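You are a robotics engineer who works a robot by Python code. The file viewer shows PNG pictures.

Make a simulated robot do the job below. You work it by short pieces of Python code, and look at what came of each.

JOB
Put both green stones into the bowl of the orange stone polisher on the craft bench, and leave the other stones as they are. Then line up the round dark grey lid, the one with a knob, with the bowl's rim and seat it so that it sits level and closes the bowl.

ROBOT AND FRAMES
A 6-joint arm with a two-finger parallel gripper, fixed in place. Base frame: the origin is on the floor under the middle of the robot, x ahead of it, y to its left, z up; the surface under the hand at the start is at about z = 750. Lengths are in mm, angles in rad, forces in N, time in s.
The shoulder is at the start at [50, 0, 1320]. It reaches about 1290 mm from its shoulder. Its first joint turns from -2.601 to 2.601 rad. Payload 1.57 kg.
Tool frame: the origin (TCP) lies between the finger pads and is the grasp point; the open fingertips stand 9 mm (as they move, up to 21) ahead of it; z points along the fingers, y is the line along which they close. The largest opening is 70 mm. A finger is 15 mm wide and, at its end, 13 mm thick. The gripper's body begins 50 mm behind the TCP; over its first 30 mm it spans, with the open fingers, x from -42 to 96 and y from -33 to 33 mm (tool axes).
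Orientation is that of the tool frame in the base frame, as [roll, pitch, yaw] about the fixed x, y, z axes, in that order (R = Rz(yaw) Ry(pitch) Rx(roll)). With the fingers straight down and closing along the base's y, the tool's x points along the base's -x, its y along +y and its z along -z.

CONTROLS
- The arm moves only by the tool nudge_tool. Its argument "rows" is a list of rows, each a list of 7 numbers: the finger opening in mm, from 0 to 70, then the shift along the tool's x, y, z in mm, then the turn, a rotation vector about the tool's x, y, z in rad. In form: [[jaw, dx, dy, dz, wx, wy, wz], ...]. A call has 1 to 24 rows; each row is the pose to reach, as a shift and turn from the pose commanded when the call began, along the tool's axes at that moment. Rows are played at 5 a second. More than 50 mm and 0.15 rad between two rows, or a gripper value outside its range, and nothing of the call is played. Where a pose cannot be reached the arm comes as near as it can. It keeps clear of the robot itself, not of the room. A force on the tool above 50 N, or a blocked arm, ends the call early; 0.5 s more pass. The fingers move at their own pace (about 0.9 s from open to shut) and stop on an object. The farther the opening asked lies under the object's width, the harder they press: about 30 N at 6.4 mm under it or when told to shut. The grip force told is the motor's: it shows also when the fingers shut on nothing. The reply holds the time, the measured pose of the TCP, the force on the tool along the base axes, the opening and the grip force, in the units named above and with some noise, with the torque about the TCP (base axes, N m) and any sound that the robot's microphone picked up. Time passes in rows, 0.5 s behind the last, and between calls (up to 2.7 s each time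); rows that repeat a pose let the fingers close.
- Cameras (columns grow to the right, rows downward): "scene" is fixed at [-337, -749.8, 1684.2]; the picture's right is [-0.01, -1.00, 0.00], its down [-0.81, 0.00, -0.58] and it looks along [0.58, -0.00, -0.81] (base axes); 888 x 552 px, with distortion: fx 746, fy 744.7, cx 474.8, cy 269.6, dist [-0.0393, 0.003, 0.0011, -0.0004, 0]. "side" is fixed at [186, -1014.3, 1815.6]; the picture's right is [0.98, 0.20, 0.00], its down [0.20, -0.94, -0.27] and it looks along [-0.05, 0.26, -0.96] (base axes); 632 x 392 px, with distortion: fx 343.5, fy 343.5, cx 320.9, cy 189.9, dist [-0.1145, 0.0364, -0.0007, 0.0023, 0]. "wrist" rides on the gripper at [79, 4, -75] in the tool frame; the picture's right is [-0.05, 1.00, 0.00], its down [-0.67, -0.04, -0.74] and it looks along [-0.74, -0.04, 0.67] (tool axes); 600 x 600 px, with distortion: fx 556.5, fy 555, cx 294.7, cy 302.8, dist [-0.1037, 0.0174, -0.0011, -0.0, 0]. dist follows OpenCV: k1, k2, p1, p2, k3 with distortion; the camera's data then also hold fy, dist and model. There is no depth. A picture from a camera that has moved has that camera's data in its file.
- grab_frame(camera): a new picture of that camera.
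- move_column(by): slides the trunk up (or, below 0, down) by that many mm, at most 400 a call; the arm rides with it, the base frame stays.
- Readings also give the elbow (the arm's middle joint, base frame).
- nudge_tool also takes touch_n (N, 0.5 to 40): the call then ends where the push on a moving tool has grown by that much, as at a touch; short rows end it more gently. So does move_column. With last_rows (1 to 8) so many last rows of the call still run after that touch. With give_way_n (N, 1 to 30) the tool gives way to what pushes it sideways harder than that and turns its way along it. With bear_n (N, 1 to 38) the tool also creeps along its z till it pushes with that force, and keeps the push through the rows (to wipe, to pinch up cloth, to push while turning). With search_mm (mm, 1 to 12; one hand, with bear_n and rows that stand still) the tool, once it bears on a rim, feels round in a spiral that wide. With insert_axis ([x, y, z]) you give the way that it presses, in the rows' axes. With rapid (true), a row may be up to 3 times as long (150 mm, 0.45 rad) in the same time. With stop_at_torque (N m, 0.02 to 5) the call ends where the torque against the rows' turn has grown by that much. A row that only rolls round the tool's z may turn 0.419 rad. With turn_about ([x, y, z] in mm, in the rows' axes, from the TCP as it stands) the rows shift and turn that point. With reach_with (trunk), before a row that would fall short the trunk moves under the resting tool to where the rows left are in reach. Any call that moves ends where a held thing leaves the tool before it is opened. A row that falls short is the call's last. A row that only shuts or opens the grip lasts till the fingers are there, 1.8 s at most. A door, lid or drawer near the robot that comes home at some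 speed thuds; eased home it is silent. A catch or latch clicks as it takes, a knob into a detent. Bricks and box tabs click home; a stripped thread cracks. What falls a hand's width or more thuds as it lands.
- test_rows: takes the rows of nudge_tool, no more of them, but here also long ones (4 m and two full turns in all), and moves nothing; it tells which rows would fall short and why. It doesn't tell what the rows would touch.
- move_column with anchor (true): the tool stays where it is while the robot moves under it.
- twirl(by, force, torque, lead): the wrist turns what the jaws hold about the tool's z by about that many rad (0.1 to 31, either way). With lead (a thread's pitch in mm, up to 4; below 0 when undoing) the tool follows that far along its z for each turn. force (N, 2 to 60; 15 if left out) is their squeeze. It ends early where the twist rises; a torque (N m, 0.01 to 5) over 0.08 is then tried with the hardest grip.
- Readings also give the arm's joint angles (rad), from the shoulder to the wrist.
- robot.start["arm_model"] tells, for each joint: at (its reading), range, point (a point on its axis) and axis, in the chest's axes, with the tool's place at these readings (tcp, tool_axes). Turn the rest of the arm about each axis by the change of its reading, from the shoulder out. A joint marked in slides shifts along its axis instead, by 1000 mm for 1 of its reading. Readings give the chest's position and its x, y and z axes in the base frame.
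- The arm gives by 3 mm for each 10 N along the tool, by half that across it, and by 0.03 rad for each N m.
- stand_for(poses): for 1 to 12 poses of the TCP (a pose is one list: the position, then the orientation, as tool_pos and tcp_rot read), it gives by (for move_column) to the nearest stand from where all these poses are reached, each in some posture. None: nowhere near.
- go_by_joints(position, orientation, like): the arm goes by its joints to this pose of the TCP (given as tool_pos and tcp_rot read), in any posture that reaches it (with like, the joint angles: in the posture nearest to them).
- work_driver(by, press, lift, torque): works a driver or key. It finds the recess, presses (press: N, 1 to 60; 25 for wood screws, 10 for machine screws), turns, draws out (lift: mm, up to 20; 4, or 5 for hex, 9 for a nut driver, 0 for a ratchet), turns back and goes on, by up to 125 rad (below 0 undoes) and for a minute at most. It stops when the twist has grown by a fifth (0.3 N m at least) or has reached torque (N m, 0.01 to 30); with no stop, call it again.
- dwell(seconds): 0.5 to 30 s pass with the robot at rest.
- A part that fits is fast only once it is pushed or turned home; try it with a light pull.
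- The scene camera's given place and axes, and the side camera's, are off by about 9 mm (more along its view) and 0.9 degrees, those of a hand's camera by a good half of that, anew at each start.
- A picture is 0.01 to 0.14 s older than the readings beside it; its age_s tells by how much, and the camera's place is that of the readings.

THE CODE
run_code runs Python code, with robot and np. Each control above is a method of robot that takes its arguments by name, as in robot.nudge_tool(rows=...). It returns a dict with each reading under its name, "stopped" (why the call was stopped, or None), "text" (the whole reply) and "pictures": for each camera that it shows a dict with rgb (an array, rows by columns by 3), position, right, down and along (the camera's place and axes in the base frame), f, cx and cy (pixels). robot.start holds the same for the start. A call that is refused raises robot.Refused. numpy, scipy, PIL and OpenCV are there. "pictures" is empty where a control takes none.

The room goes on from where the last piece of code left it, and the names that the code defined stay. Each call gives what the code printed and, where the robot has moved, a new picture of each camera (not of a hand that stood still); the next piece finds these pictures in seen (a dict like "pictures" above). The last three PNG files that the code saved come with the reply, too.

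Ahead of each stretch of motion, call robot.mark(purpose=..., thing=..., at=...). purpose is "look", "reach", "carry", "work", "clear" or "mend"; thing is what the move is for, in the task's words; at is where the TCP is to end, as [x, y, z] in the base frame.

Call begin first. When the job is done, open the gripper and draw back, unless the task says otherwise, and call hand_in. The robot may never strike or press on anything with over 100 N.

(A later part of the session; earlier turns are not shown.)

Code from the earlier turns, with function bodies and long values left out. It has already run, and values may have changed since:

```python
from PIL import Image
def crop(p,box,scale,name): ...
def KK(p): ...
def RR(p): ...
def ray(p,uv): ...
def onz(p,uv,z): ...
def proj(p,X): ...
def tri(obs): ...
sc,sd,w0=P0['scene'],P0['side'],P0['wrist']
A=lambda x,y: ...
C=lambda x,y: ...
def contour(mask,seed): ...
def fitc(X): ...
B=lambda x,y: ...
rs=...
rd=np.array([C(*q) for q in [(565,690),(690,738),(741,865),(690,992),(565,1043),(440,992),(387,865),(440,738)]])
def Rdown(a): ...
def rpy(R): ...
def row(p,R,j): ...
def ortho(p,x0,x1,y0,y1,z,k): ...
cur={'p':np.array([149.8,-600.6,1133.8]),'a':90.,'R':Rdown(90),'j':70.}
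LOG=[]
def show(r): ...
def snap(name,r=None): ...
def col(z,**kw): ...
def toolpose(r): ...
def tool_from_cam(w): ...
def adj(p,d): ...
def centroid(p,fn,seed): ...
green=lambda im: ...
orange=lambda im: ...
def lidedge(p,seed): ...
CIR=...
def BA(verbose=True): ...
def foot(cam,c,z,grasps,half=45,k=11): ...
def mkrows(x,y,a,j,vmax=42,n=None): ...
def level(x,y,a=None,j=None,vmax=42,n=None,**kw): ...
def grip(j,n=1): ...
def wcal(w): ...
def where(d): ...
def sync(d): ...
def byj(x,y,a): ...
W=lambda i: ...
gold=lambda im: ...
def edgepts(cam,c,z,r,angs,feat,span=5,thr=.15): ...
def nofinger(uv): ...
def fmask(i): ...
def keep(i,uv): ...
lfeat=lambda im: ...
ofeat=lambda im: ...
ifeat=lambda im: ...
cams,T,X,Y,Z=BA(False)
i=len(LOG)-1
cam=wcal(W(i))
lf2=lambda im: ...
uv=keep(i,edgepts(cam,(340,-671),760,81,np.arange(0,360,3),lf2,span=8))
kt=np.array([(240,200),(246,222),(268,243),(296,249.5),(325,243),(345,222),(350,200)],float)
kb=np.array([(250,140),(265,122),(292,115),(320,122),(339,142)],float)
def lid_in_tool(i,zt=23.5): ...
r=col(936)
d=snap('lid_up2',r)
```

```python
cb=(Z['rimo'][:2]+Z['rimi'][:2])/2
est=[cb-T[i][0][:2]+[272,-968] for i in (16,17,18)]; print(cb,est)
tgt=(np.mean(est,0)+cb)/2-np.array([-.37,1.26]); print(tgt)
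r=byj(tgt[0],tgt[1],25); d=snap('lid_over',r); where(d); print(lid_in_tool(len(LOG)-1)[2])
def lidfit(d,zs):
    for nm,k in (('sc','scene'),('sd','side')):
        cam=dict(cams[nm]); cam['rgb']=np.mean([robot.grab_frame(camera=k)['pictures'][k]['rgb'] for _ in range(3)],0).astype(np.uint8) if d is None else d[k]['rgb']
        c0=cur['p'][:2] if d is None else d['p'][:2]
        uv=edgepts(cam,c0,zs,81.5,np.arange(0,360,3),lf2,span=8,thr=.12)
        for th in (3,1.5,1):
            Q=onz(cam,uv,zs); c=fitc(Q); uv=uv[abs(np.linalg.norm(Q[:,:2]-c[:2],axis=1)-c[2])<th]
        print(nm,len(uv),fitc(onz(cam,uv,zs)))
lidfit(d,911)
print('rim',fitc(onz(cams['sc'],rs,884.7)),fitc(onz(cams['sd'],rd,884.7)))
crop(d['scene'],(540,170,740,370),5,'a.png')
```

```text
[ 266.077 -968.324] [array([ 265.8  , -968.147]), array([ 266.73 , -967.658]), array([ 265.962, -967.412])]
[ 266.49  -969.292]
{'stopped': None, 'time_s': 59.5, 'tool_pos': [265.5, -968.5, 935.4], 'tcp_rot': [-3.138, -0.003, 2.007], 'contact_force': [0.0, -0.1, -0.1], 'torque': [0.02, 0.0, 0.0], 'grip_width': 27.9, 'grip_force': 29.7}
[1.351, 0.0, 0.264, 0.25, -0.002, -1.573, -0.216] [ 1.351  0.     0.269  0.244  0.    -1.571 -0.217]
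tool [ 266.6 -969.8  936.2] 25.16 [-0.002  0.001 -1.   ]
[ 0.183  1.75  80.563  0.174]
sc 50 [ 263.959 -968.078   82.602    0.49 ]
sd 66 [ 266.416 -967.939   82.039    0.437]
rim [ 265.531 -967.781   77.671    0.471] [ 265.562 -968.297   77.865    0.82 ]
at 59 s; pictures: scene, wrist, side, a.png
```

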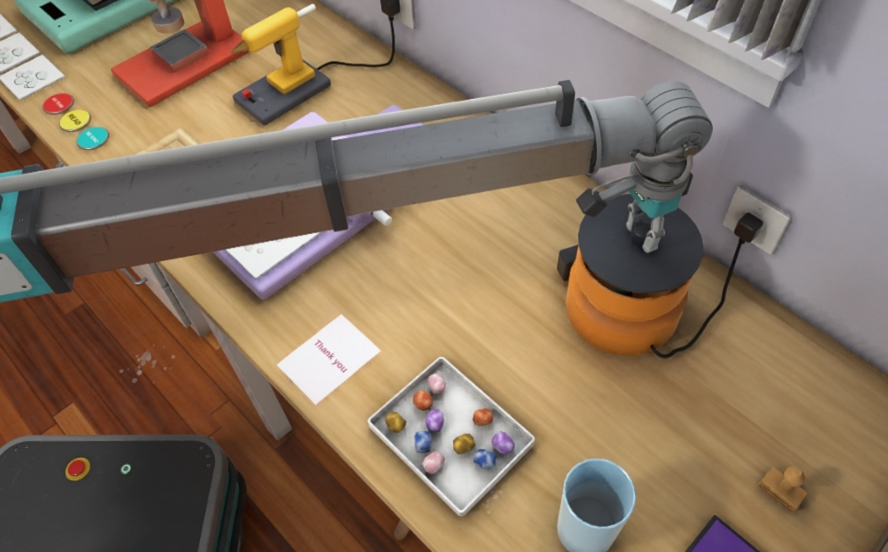

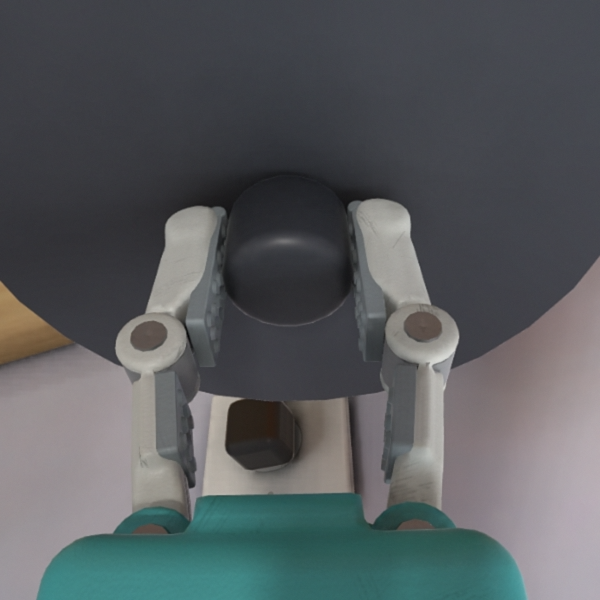

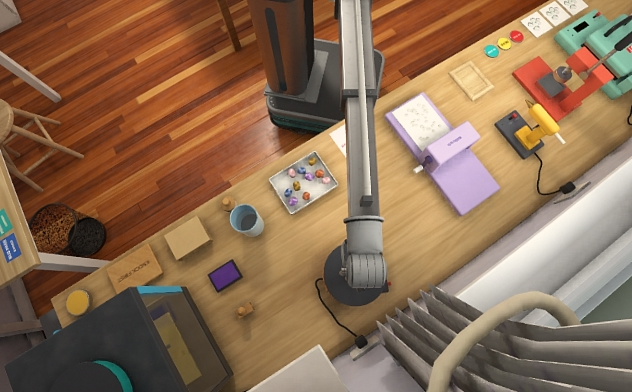

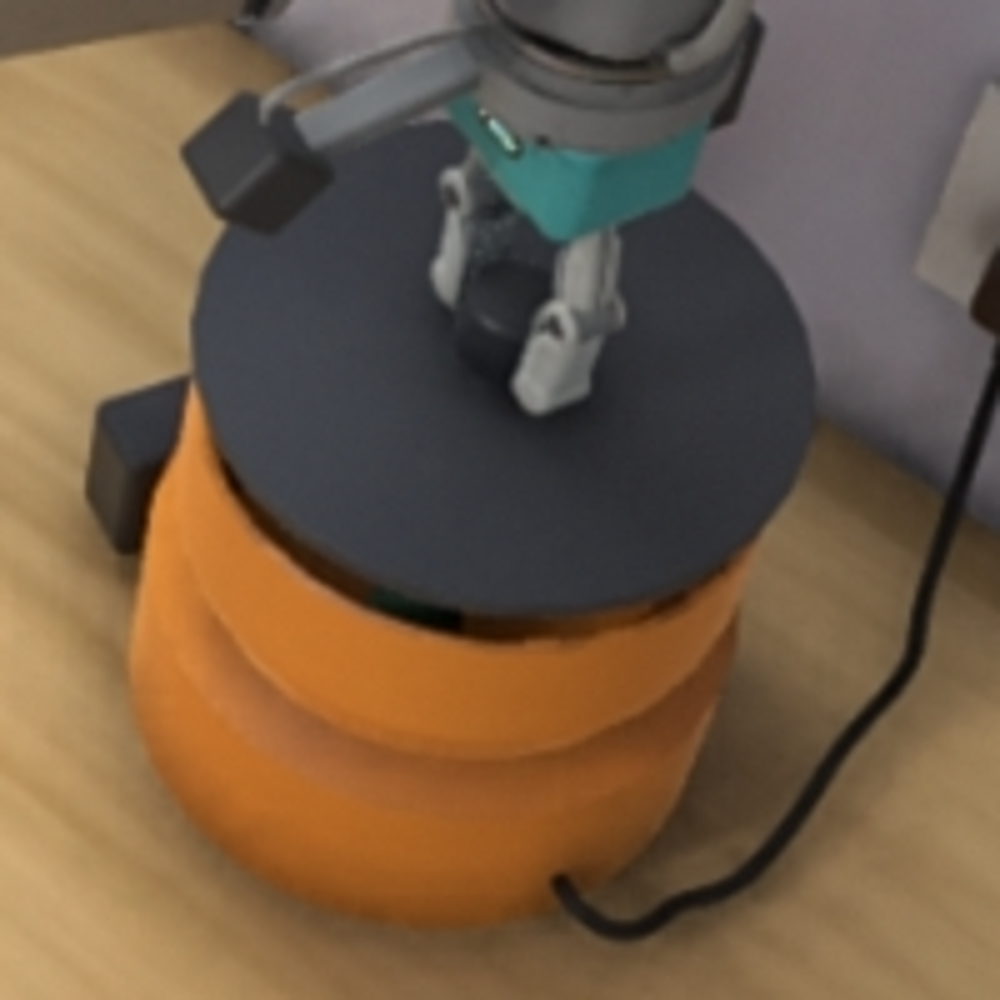

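```python
robot.mark(purpose='carry',thing='round dark grey lid with a knob',at=[266.5,-969.3,912])
r=col(908,touch_n=5); print(r['text']); d=snap('lid_down',r); where(d); print(lid_in_tool(len(LOG)-1)[2])
crop(d['scene'],(540,170,740,370),5,'a.png')
```

```text
{'stopped': 'the force on the tool changed by as much as was asked; the commanded pose is now the measured one', 'time_s': 61.6, 'tool_pos': [266.3, -969.2, 915.8], 'tcp_rot': [-3.138, -0.005, 2.007], 'contact_force': [0.1, 0.7, -0.3], 'torque': [-0.04, -0.02, 0.0], 'grip_width': 27.9, 'grip_force': 29.8}
  >> stopped: the force on the tool changed by as much as was asked; the commanded pose is now the measured one
time_s: 61.6
tool_pos: [266.3, -969.2, 915.8]
tcp_rot: [-3.138, -0.005, 2.007]
contact_force: [0.1, 0.7, -0.3]
torque: [-0.04, -0.02, 0.0]
grip_width: 27.9
grip_force: 29.8
joint angles: [1.351, 0.0, 0.264, 0.25, -0.002, -1.573, -0.216]
elbow: [245.6, -875.6, 1104.6]
trunk travel left (down, up): [-596.0, 374.0]
chest position: [-0.0, 0.3, 1101.2]
chest axes: [[1.0, 0.0, 0.0001], [0.0, 1.0, -0.0002], [-0.0001, 0.0002, 1.0]]
stopped: the force on the tool changed by as much as was asked; the commanded pose is now the measured one
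tool [ 266.2 -969.8  915.7] 25.04 [-0.002  0.    -1.   ]
[ 0.211  1.219 80.568  0.554]
at 62 s; pictures: scene, wrist, side, a.png
```

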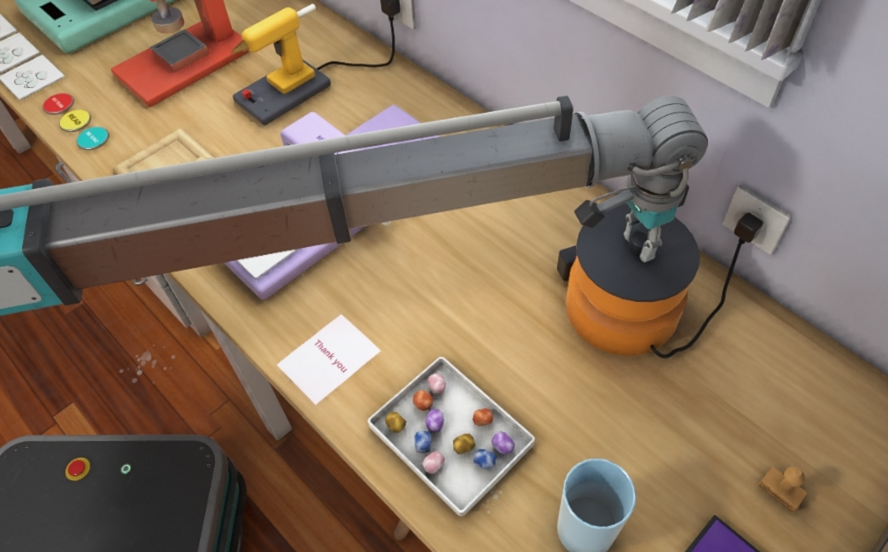

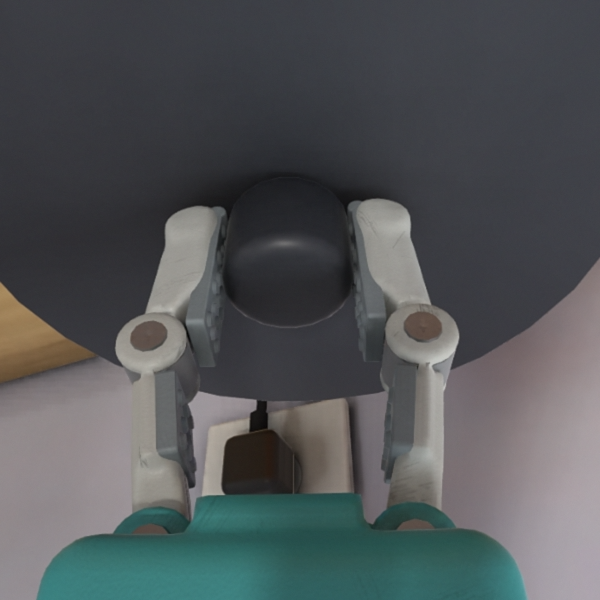

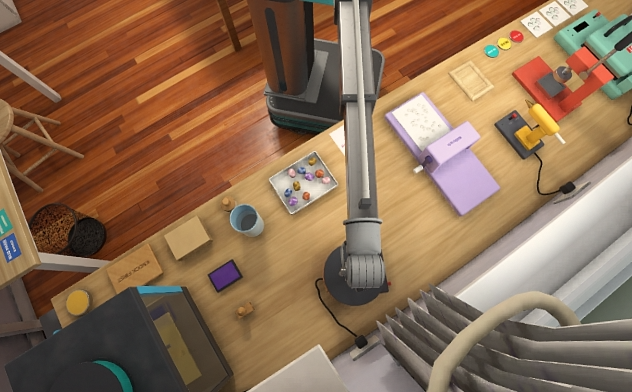

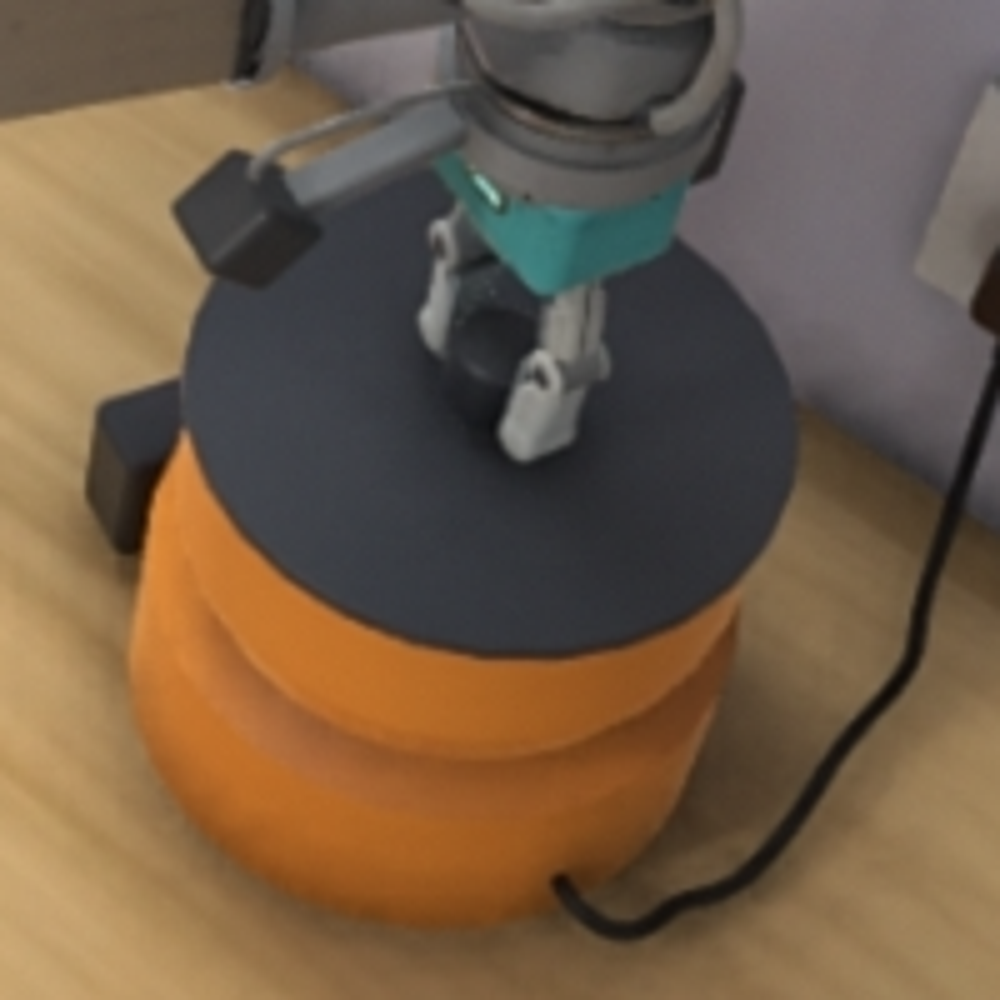

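```python
def oncyl(cam,uv,c,rad):
    dd=ray(cam,uv); o=cam['position']; e=o[:2]-c; a=dd[:2]@dd[:2]; b=e@dd[:2]; t=(-b-np.sqrt(b*b-a*(e@e-rad*rad)))/a; return o+t*dd
for i,x in ((3,490),(3,500),(2,500),(6,450)):
    cam=cams[i]; ys=np.arange(355,392) if i!=6 else np.arange(222,245)
    print(i,x,[(int(y),round(float(oncyl(cam,(x,y),Z['lid'][:2],81.7)[2]),1),cam['rgb'][y,x].tolist()) for y in ys])
ia=[k for k,L in enumerate(LOG) if L['name'] in('lid_grip','lid_over','lid_down')]
for i in ia:
    q,uv,c=lid_in_tool(i); Q=onz(q,uv,-24); ang=np.degrees(np.arctan2(Q[:,0],-Q[:,1])); rr=np.linalg.norm(Q[:,:2]-[.18,1.3],axis=1)
    print(i,[round(float(np.median(rr[(ang>a)&(ang<b)])),2) for a,b in ((-70,-30),(-15,15),(30,70))])
```

```text
3 490 [(355, 745.1, [135, 110, 77]), (356, 745.8, [114, 92, 63]), (357, 746.4, [104, 84, 59]), (358, 747.1, [93, 76, 53]), (359, 747.7, [83, 67, 47]), (360, 748.4, [73, 59, 42]), (361, 749.0, [63, 50, 35]), (362, 749.7, [55, 43, 30]), (363, 750.3, [49, 39, 27]), (364, 750.9, [45, 36, 24]), (365, 751.6, [43, 34, 22]), (366, 752.2, [42, 32, 20]), (367, 752.8, [41, 31, 19]), (368, 753.5, [48, 39, 27]), (369, 754.1, [50, 42, 31]), (370, 754.7, [50, 42, 34]), (371, 755.3, [50, 43, 36]), (372, 756.0, [51, 44, 37]), (373, 756.6, [52, 45, 38]), (374, 757.2, [52, 45, 39]), (375, 757.8, [52, 45, 41]), (376, 758.4, [56, 52, 50]), (377, 759.0, [67, 66, 67]), (378, 759.6, [72, 73, 78]), (379, 760.2, [73, 75, 81]), (380, 760.8, [73, 75, 82]), (381, 761.4, [72, 74, 82]), (382, 762.0, [74, 75, 84]), (383, 762.6, [73, 75, 84]), (384, 763.2, [74, 76, 84]), (385, 763.8, [73, 76, 83]), (386, 764.4, [74, 76, 84]), (387, 765.0, [73, 75, 83]), (388, 765.6, [75, 77, 85]), (389, 766.2, [76, 77, 85]), (390, 766.8, [74, 76, 84]), (391, 767.4, [75, 76, 85])]
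3 500 [(355, 744.4, [157, 130, 91]), (356, 745.1, [142, 117, 82]), (357, 745.7, [122, 100, 70]), (358, 746.4, [106, 86, 61]), (359, 747.1, [95, 77, 55]), (360, 747.7, [85, 69, 49]), (361, 748.4, [72, 58, 40]), (362, 749.0, [65, 53, 37]), (363, 749.7, [58, 46, 32]), (364, 750.3, [53, 42, 29]), (365, 751.0, [50, 40, 27]), (366, 751.6, [45, 36, 24]), (367, 752.3, [43, 34, 23]), (368, 752.9, [47, 37, 26]), (369, 753.5, [58, 50, 38]), (370, 754.2, [51, 43, 33]), (371, 754.8, [49, 41, 33]), (372, 755.5, [50, 43, 35]), (373, 756.1, [51, 43, 35]), (374, 756.7, [52, 45, 38]), (375, 757.3, [53, 46, 40]), (376, 758.0, [54, 49, 44]), (377, 758.6, [63, 60, 58]), (378, 759.2, [69, 68, 71]), (379, 759.8, [73, 73, 79]), (380, 760.4, [74, 75, 83]), (381, 761.0, [73, 75, 82]), (382, 761.7, [74, 76, 83]), (383, 762.3, [73, 75, 83]), (384, 762.9, [72, 74, 82]), (385, 763.5, [74, 75, 84]), (386, 764.1, [73, 75, 83]), (387, 764.7, [75, 77, 85]), (388, 765.3, [74, 75, 84]), (389, 765.9, [75, 77, 85]), (390, 766.5, [74, 76, 83]), (391, 767.1, [75, 77, 84])]
2 500 [(355, 742.6, [168, 139, 97]), (356, 743.4, [158, 130, 90]), (357, 744.1, [144, 118, 81]), (358, 744.8, [128, 104, 71]), (359, 745.5, [113, 91, 62]), (360, 746.2, [106, 86, 60]), (361, 746.9, [98, 80, 56]), (362, 747.6, [90, 73, 51]), (363, 748.3, [80, 65, 45]), (364, 749.0, [72, 59, 42]), (365, 749.7, [65, 53, 37]), (366, 750.4, [59, 47, 34]), (367, 751.1, [58, 46, 33]), (368, 751.8, [56, 44, 31]), (369, 752.5, [55, 44, 31]), (370, 753.1, [59, 49, 35]), (371, 753.8, [63, 53, 40]), (372, 754.5, [58, 49, 38]), (373, 755.1, [54, 46, 37]), (374, 755.8, [54, 47, 38]), (375, 756.5, [53, 47, 38]), (376, 757.1, [55, 49, 42]), (377, 757.8, [56, 50, 45]), (378, 758.4, [57, 53, 50]), (379, 759.1, [69, 67, 68]), (380, 759.7, [73, 73, 79]), (381,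 760.4, [74, 75, 83]), (382, 761.0, [75, 77, 85]), (383, 761.7, [73, 75, 83]), (384, 762.3, [74, 76, 84]), (385, 763.0, [74, 76, 85]), (386, 763.6, [74, 75, 84]), (387, 764.2, [74, 76, 83]), (388, 764.8, [75, 76, 84]), (389, 765.5, [75, 76, 85]), (390, 766.1, [76, 77, 86]), (391, 766.7, [75, 76, 85])]
6 450 [(222, 745.0, [110, 89, 60]), (223, 746.1, [95, 77, 52]), (224, 747.1, [85, 69, 48]), (225, 748.1, [79, 64, 46]), (226, 749.1, [69, 56, 39]), (227, 750.1, [58, 48, 32]), (228, 751.1, [50, 40, 26]), (229, 752.1, [43, 34, 21]), (230, 753.1, [41, 32, 21]), (231, 754.1, [47, 39, 29]), (232, 755.1, [52, 45, 36]), (233, 756.0, [50, 43, 35]), (234, 757.0, [49, 42, 36]), (235, 758.0, [48, 42, 37]), (236, 758.9, [51, 47, 45]), (237, 759.9, [69, 68, 70]), (238, 760.9, [70, 71, 77]), (239, 761.8, [71, 72, 79]), (240, 762.8, [69, 71, 78]), (241, 763.7, [70, 72, 79]), (242, 764.6, [72, 74, 81]), (243, 765.6, [71, 73, 80]), (244, 766.5, [70, 72, 79])]
22 [81.01, 80.91, 80.96]
25 [80.87, 80.86, 80.89]
26 [81.23, 81.08, 81.24]
at 62 s; pictures: none, as the robot has not moved
```

```python
robot.mark(purpose='work',thing='round dark grey lid with a knob',at=[266.4,-969.3,913.5])
r=col(cur['p'][2]-2,touch_n=20); print(r['text']); d=snap('lid_press',r); where(d); print(lid_in_tool(len(LOG)-1)[2]); lidfit(d,889)
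```

```text
{'stopped': None, 'time_s': 62.3, 'tool_pos': [266.0, -969.2, 914.7], 'tcp_rot': [-3.138, -0.003, 2.007], 'contact_force': [-0.1, -1.5, 8.9], 'torque': [-0.02, 0.03, -0.01], 'grip_width': 27.9, 'grip_force': 29.8}
time_s: 62.3
tool_pos: [266.0, -969.2, 914.7]
tcp_rot: [-3.138, -0.003, 2.007]
contact_force: [-0.1, -1.5, 8.9]
torque: [-0.02, 0.03, -0.01]
grip_width: 27.9
grip_force: 29.8
joint angles: [1.351, 0.0, 0.265, 0.25, -0.002, -1.573, -0.216]
elbow: [246.7, -872.8, 1097.9]
trunk travel left (down, up): [-594.0, 376.0]
chest position: [-0.5, 1.9, 1100.3]
chest axes: [[1.0, 0.0, 0.0002], [0.0, 1.0, -0.0007], [-0.0002, 0.0007, 1.0]]
tool [ 265.6 -969.3  913.1] 25.04 [-0.003  0.001 -1.   ]
[ 0.193  0.501 80.419  0.634]
sc 71 [ 263.492 -968.007   82.932    0.522]
sd 66 [ 266.97  -967.837   82.429    0.468]
at 62 s; pictures: scene, wrist, side
```

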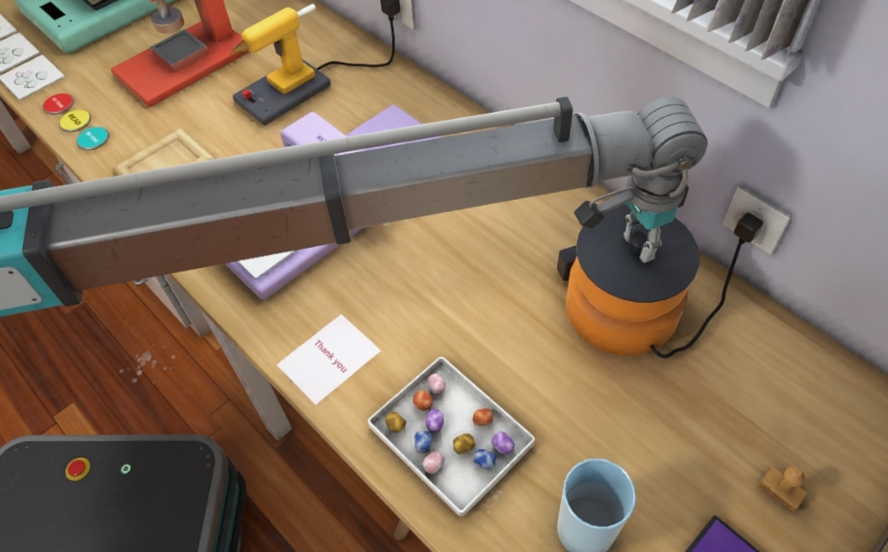

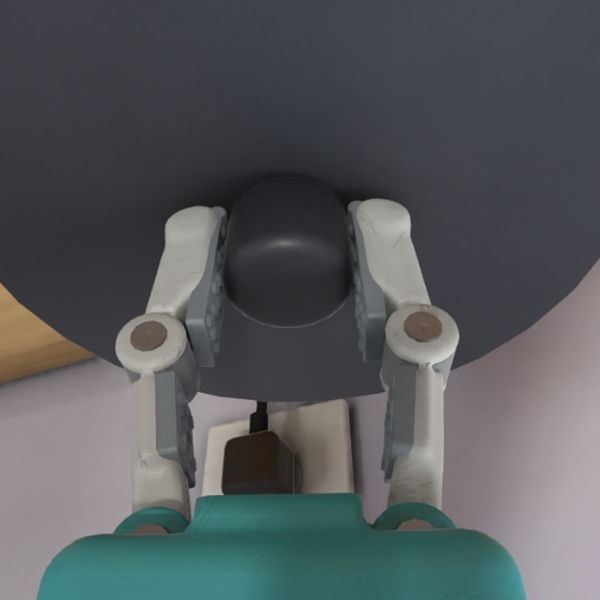

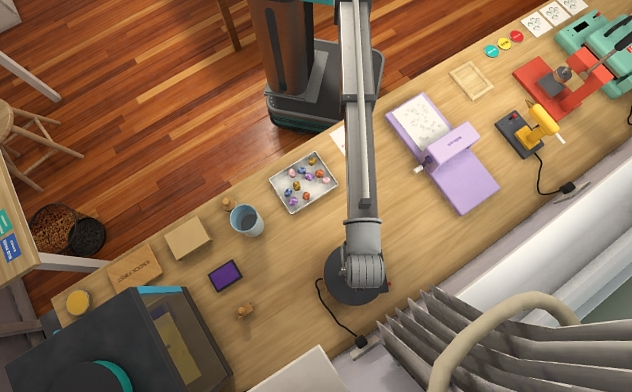

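```python
robot.mark(purpose='clear',thing='round dark grey lid with a knob',at=[215,-800,965])
r=grip(55); r=col(965); d=snap('rel',r)
r=byj(215,-800,25); d=snap('end',r)
d['p'][:2]=[266,-968]; lidfit(d,889)
cam=wcal(d['wrist']); uv=keep(len(LOG)-1,edgepts(cam,(266,-968),890,81.5,np.arange(0,360,3),lf2,span=8,thr=.1))
for z in (888,890,892,894): print(z,fitc(onz(cam,uv,z)))
crop(d['scene'],(540,170,740,370),5,'a.png'); crop(d['wrist'],(50,250,500,520),3,'b.png')
im=np.hstack([sc['rgb'][340:530,350:550],LOG[-2]['scene']['rgb'][340:530,350:550]]); Image.fromarray(im).resize((1600,760),Image.BICUBIC).save('c.png')
```

```text
{'stopped': None, 'time_s': 63.7, 'tool_pos': [266.1, -970.7, 913.4], 'tcp_rot': [-3.138, -0.003, 2.007], 'contact_force': [-0.3, 0.6, -0.3], 'torque': [0.01, -0.04, -0.03], 'grip_width': 54.9, 'grip_force': 0.3}
{'stopped': None, 'time_s': 64.7, 'tool_pos': [266.0, -970.2, 965.7], 'tcp_rot': [-3.138, -0.003, 2.007], 'contact_force': [0.4, 0.1, 0.5], 'torque': [0.01, 0.01, 0.03], 'grip_width': 54.9, 'grip_force': 0.1}
{'stopped': None, 'time_s': 66.3, 'tool_pos': [214.2, -800.2, 964.1], 'tcp_rot': [-3.138, -0.001, 2.007], 'contact_force': [0.7, 0.2, -1.0], 'torque': [-0.02, 0.01, 0.03], 'grip_width': 54.9, 'grip_force': 0.1}
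[1.367, 0.0, 0.176, 0.161, -0.002, -1.571, -0.232] [ 1.367  0.     0.181  0.156  0.    -1.571 -0.233]
sc 98 [ 263.894 -968.267   83.308    0.535]
sd 82 [ 266.464 -968.421   82.081    0.365]
888 [ 265.818 -968.063   82.98     1.888]
890 [ 264.757 -964.857   81.904    1.863]
892 [ 263.696 -961.651   80.827    1.839]
894 [ 262.636 -958.445   79.75     1.814]
at 66 s; pictures: scene, wrist, side, a.png, b.png, c.png
```

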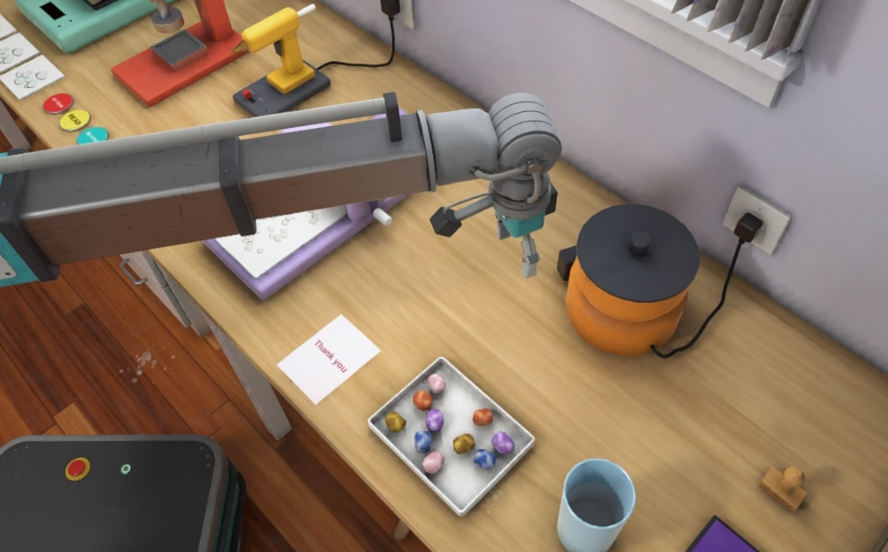

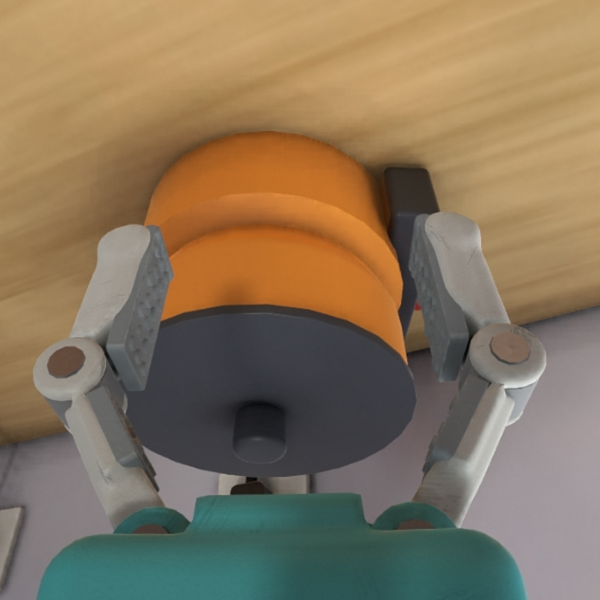

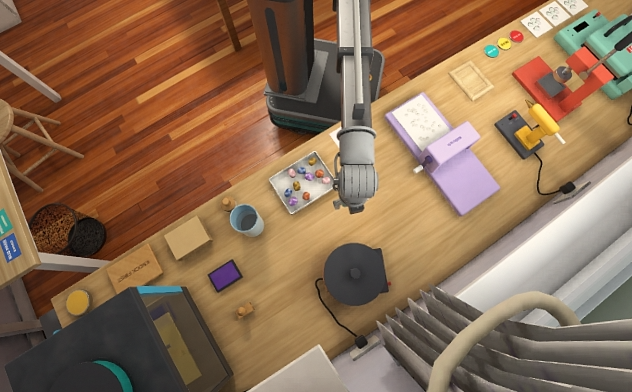

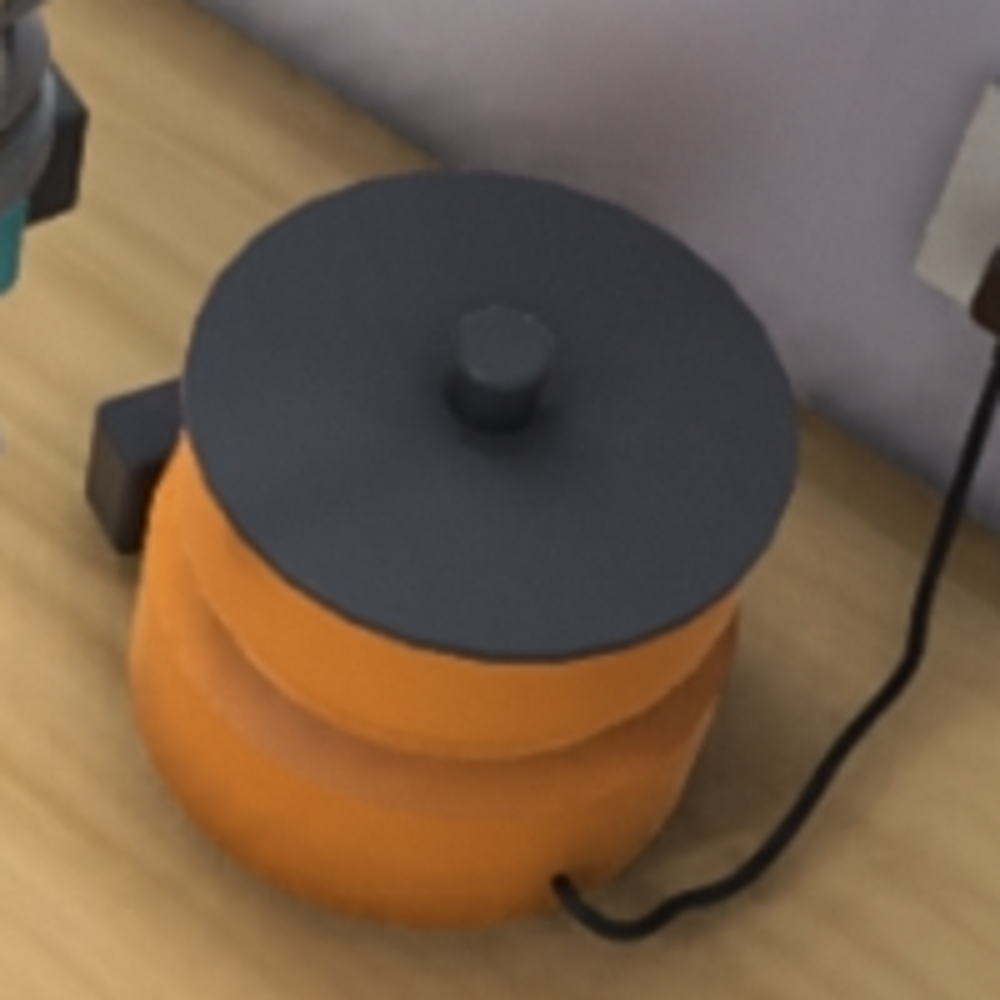

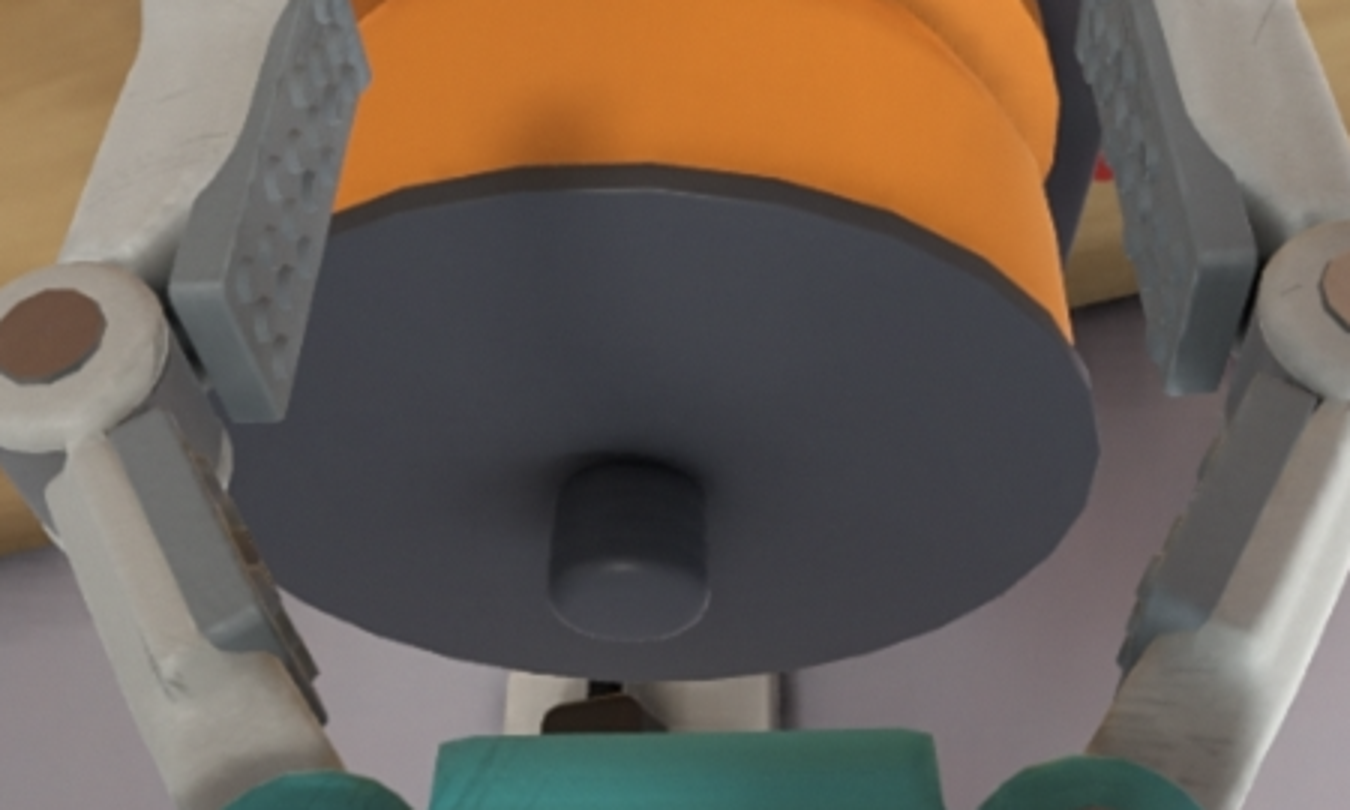

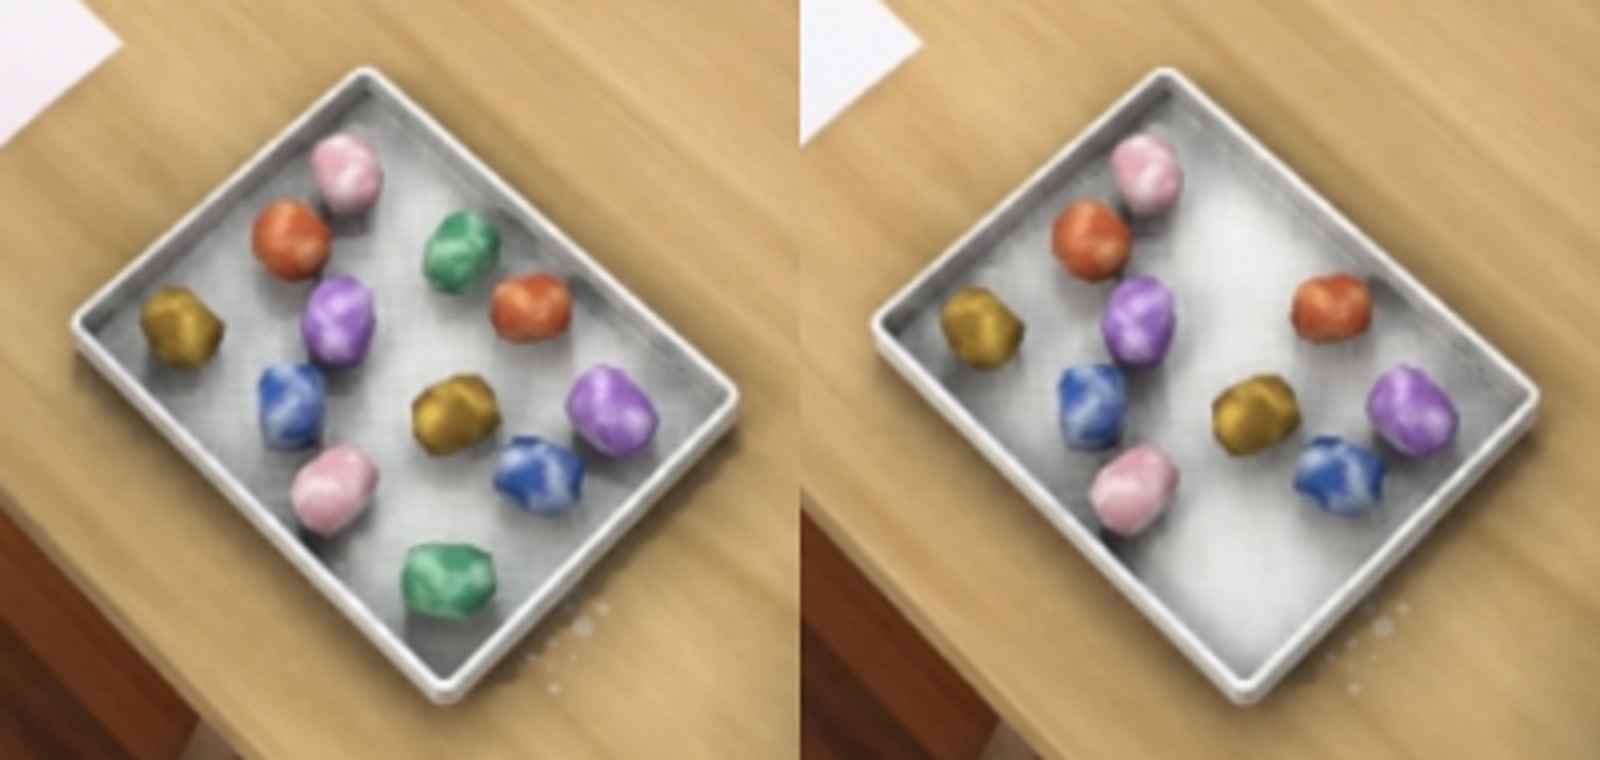

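```python
E=lambda x,y:(50+x/3-.5,250+y/3-.5)
print('underside',[round(oncyl(cam,E(*q),cb,81.7)[2],1) for q in [(400,189),(520,166),(650,163),(780,179),(890,211)]])
print('top near',[round(oncyl(cam,E(*q),cb,81.7)[2],1) for q in [(520,192),(650,190),(780,205)]])
for q in [(400,638),(690,680),(950,625)]:
    zs=np.arange(880,900,.1); e=[abs(np.linalg.norm(onz(cam,E(*q),z)[:2]-cb)-81.7) for z in zs]; print('top far',round(zs[np.argmin(e)],1))
```

```text
underside [np.float64(883.0), np.float64(883.1), np.float64(883.3), np.float64(883.3), np.float64(883.4)]
top near [np.float64(888.1), np.float64(888.4), np.float64(888.3)]
top far 887.9
top far 888.4
top far 889.0
at 66 s; pictures: none, as the robot has not moved
```

Request:
hand_in()

```text
Handed in.
```

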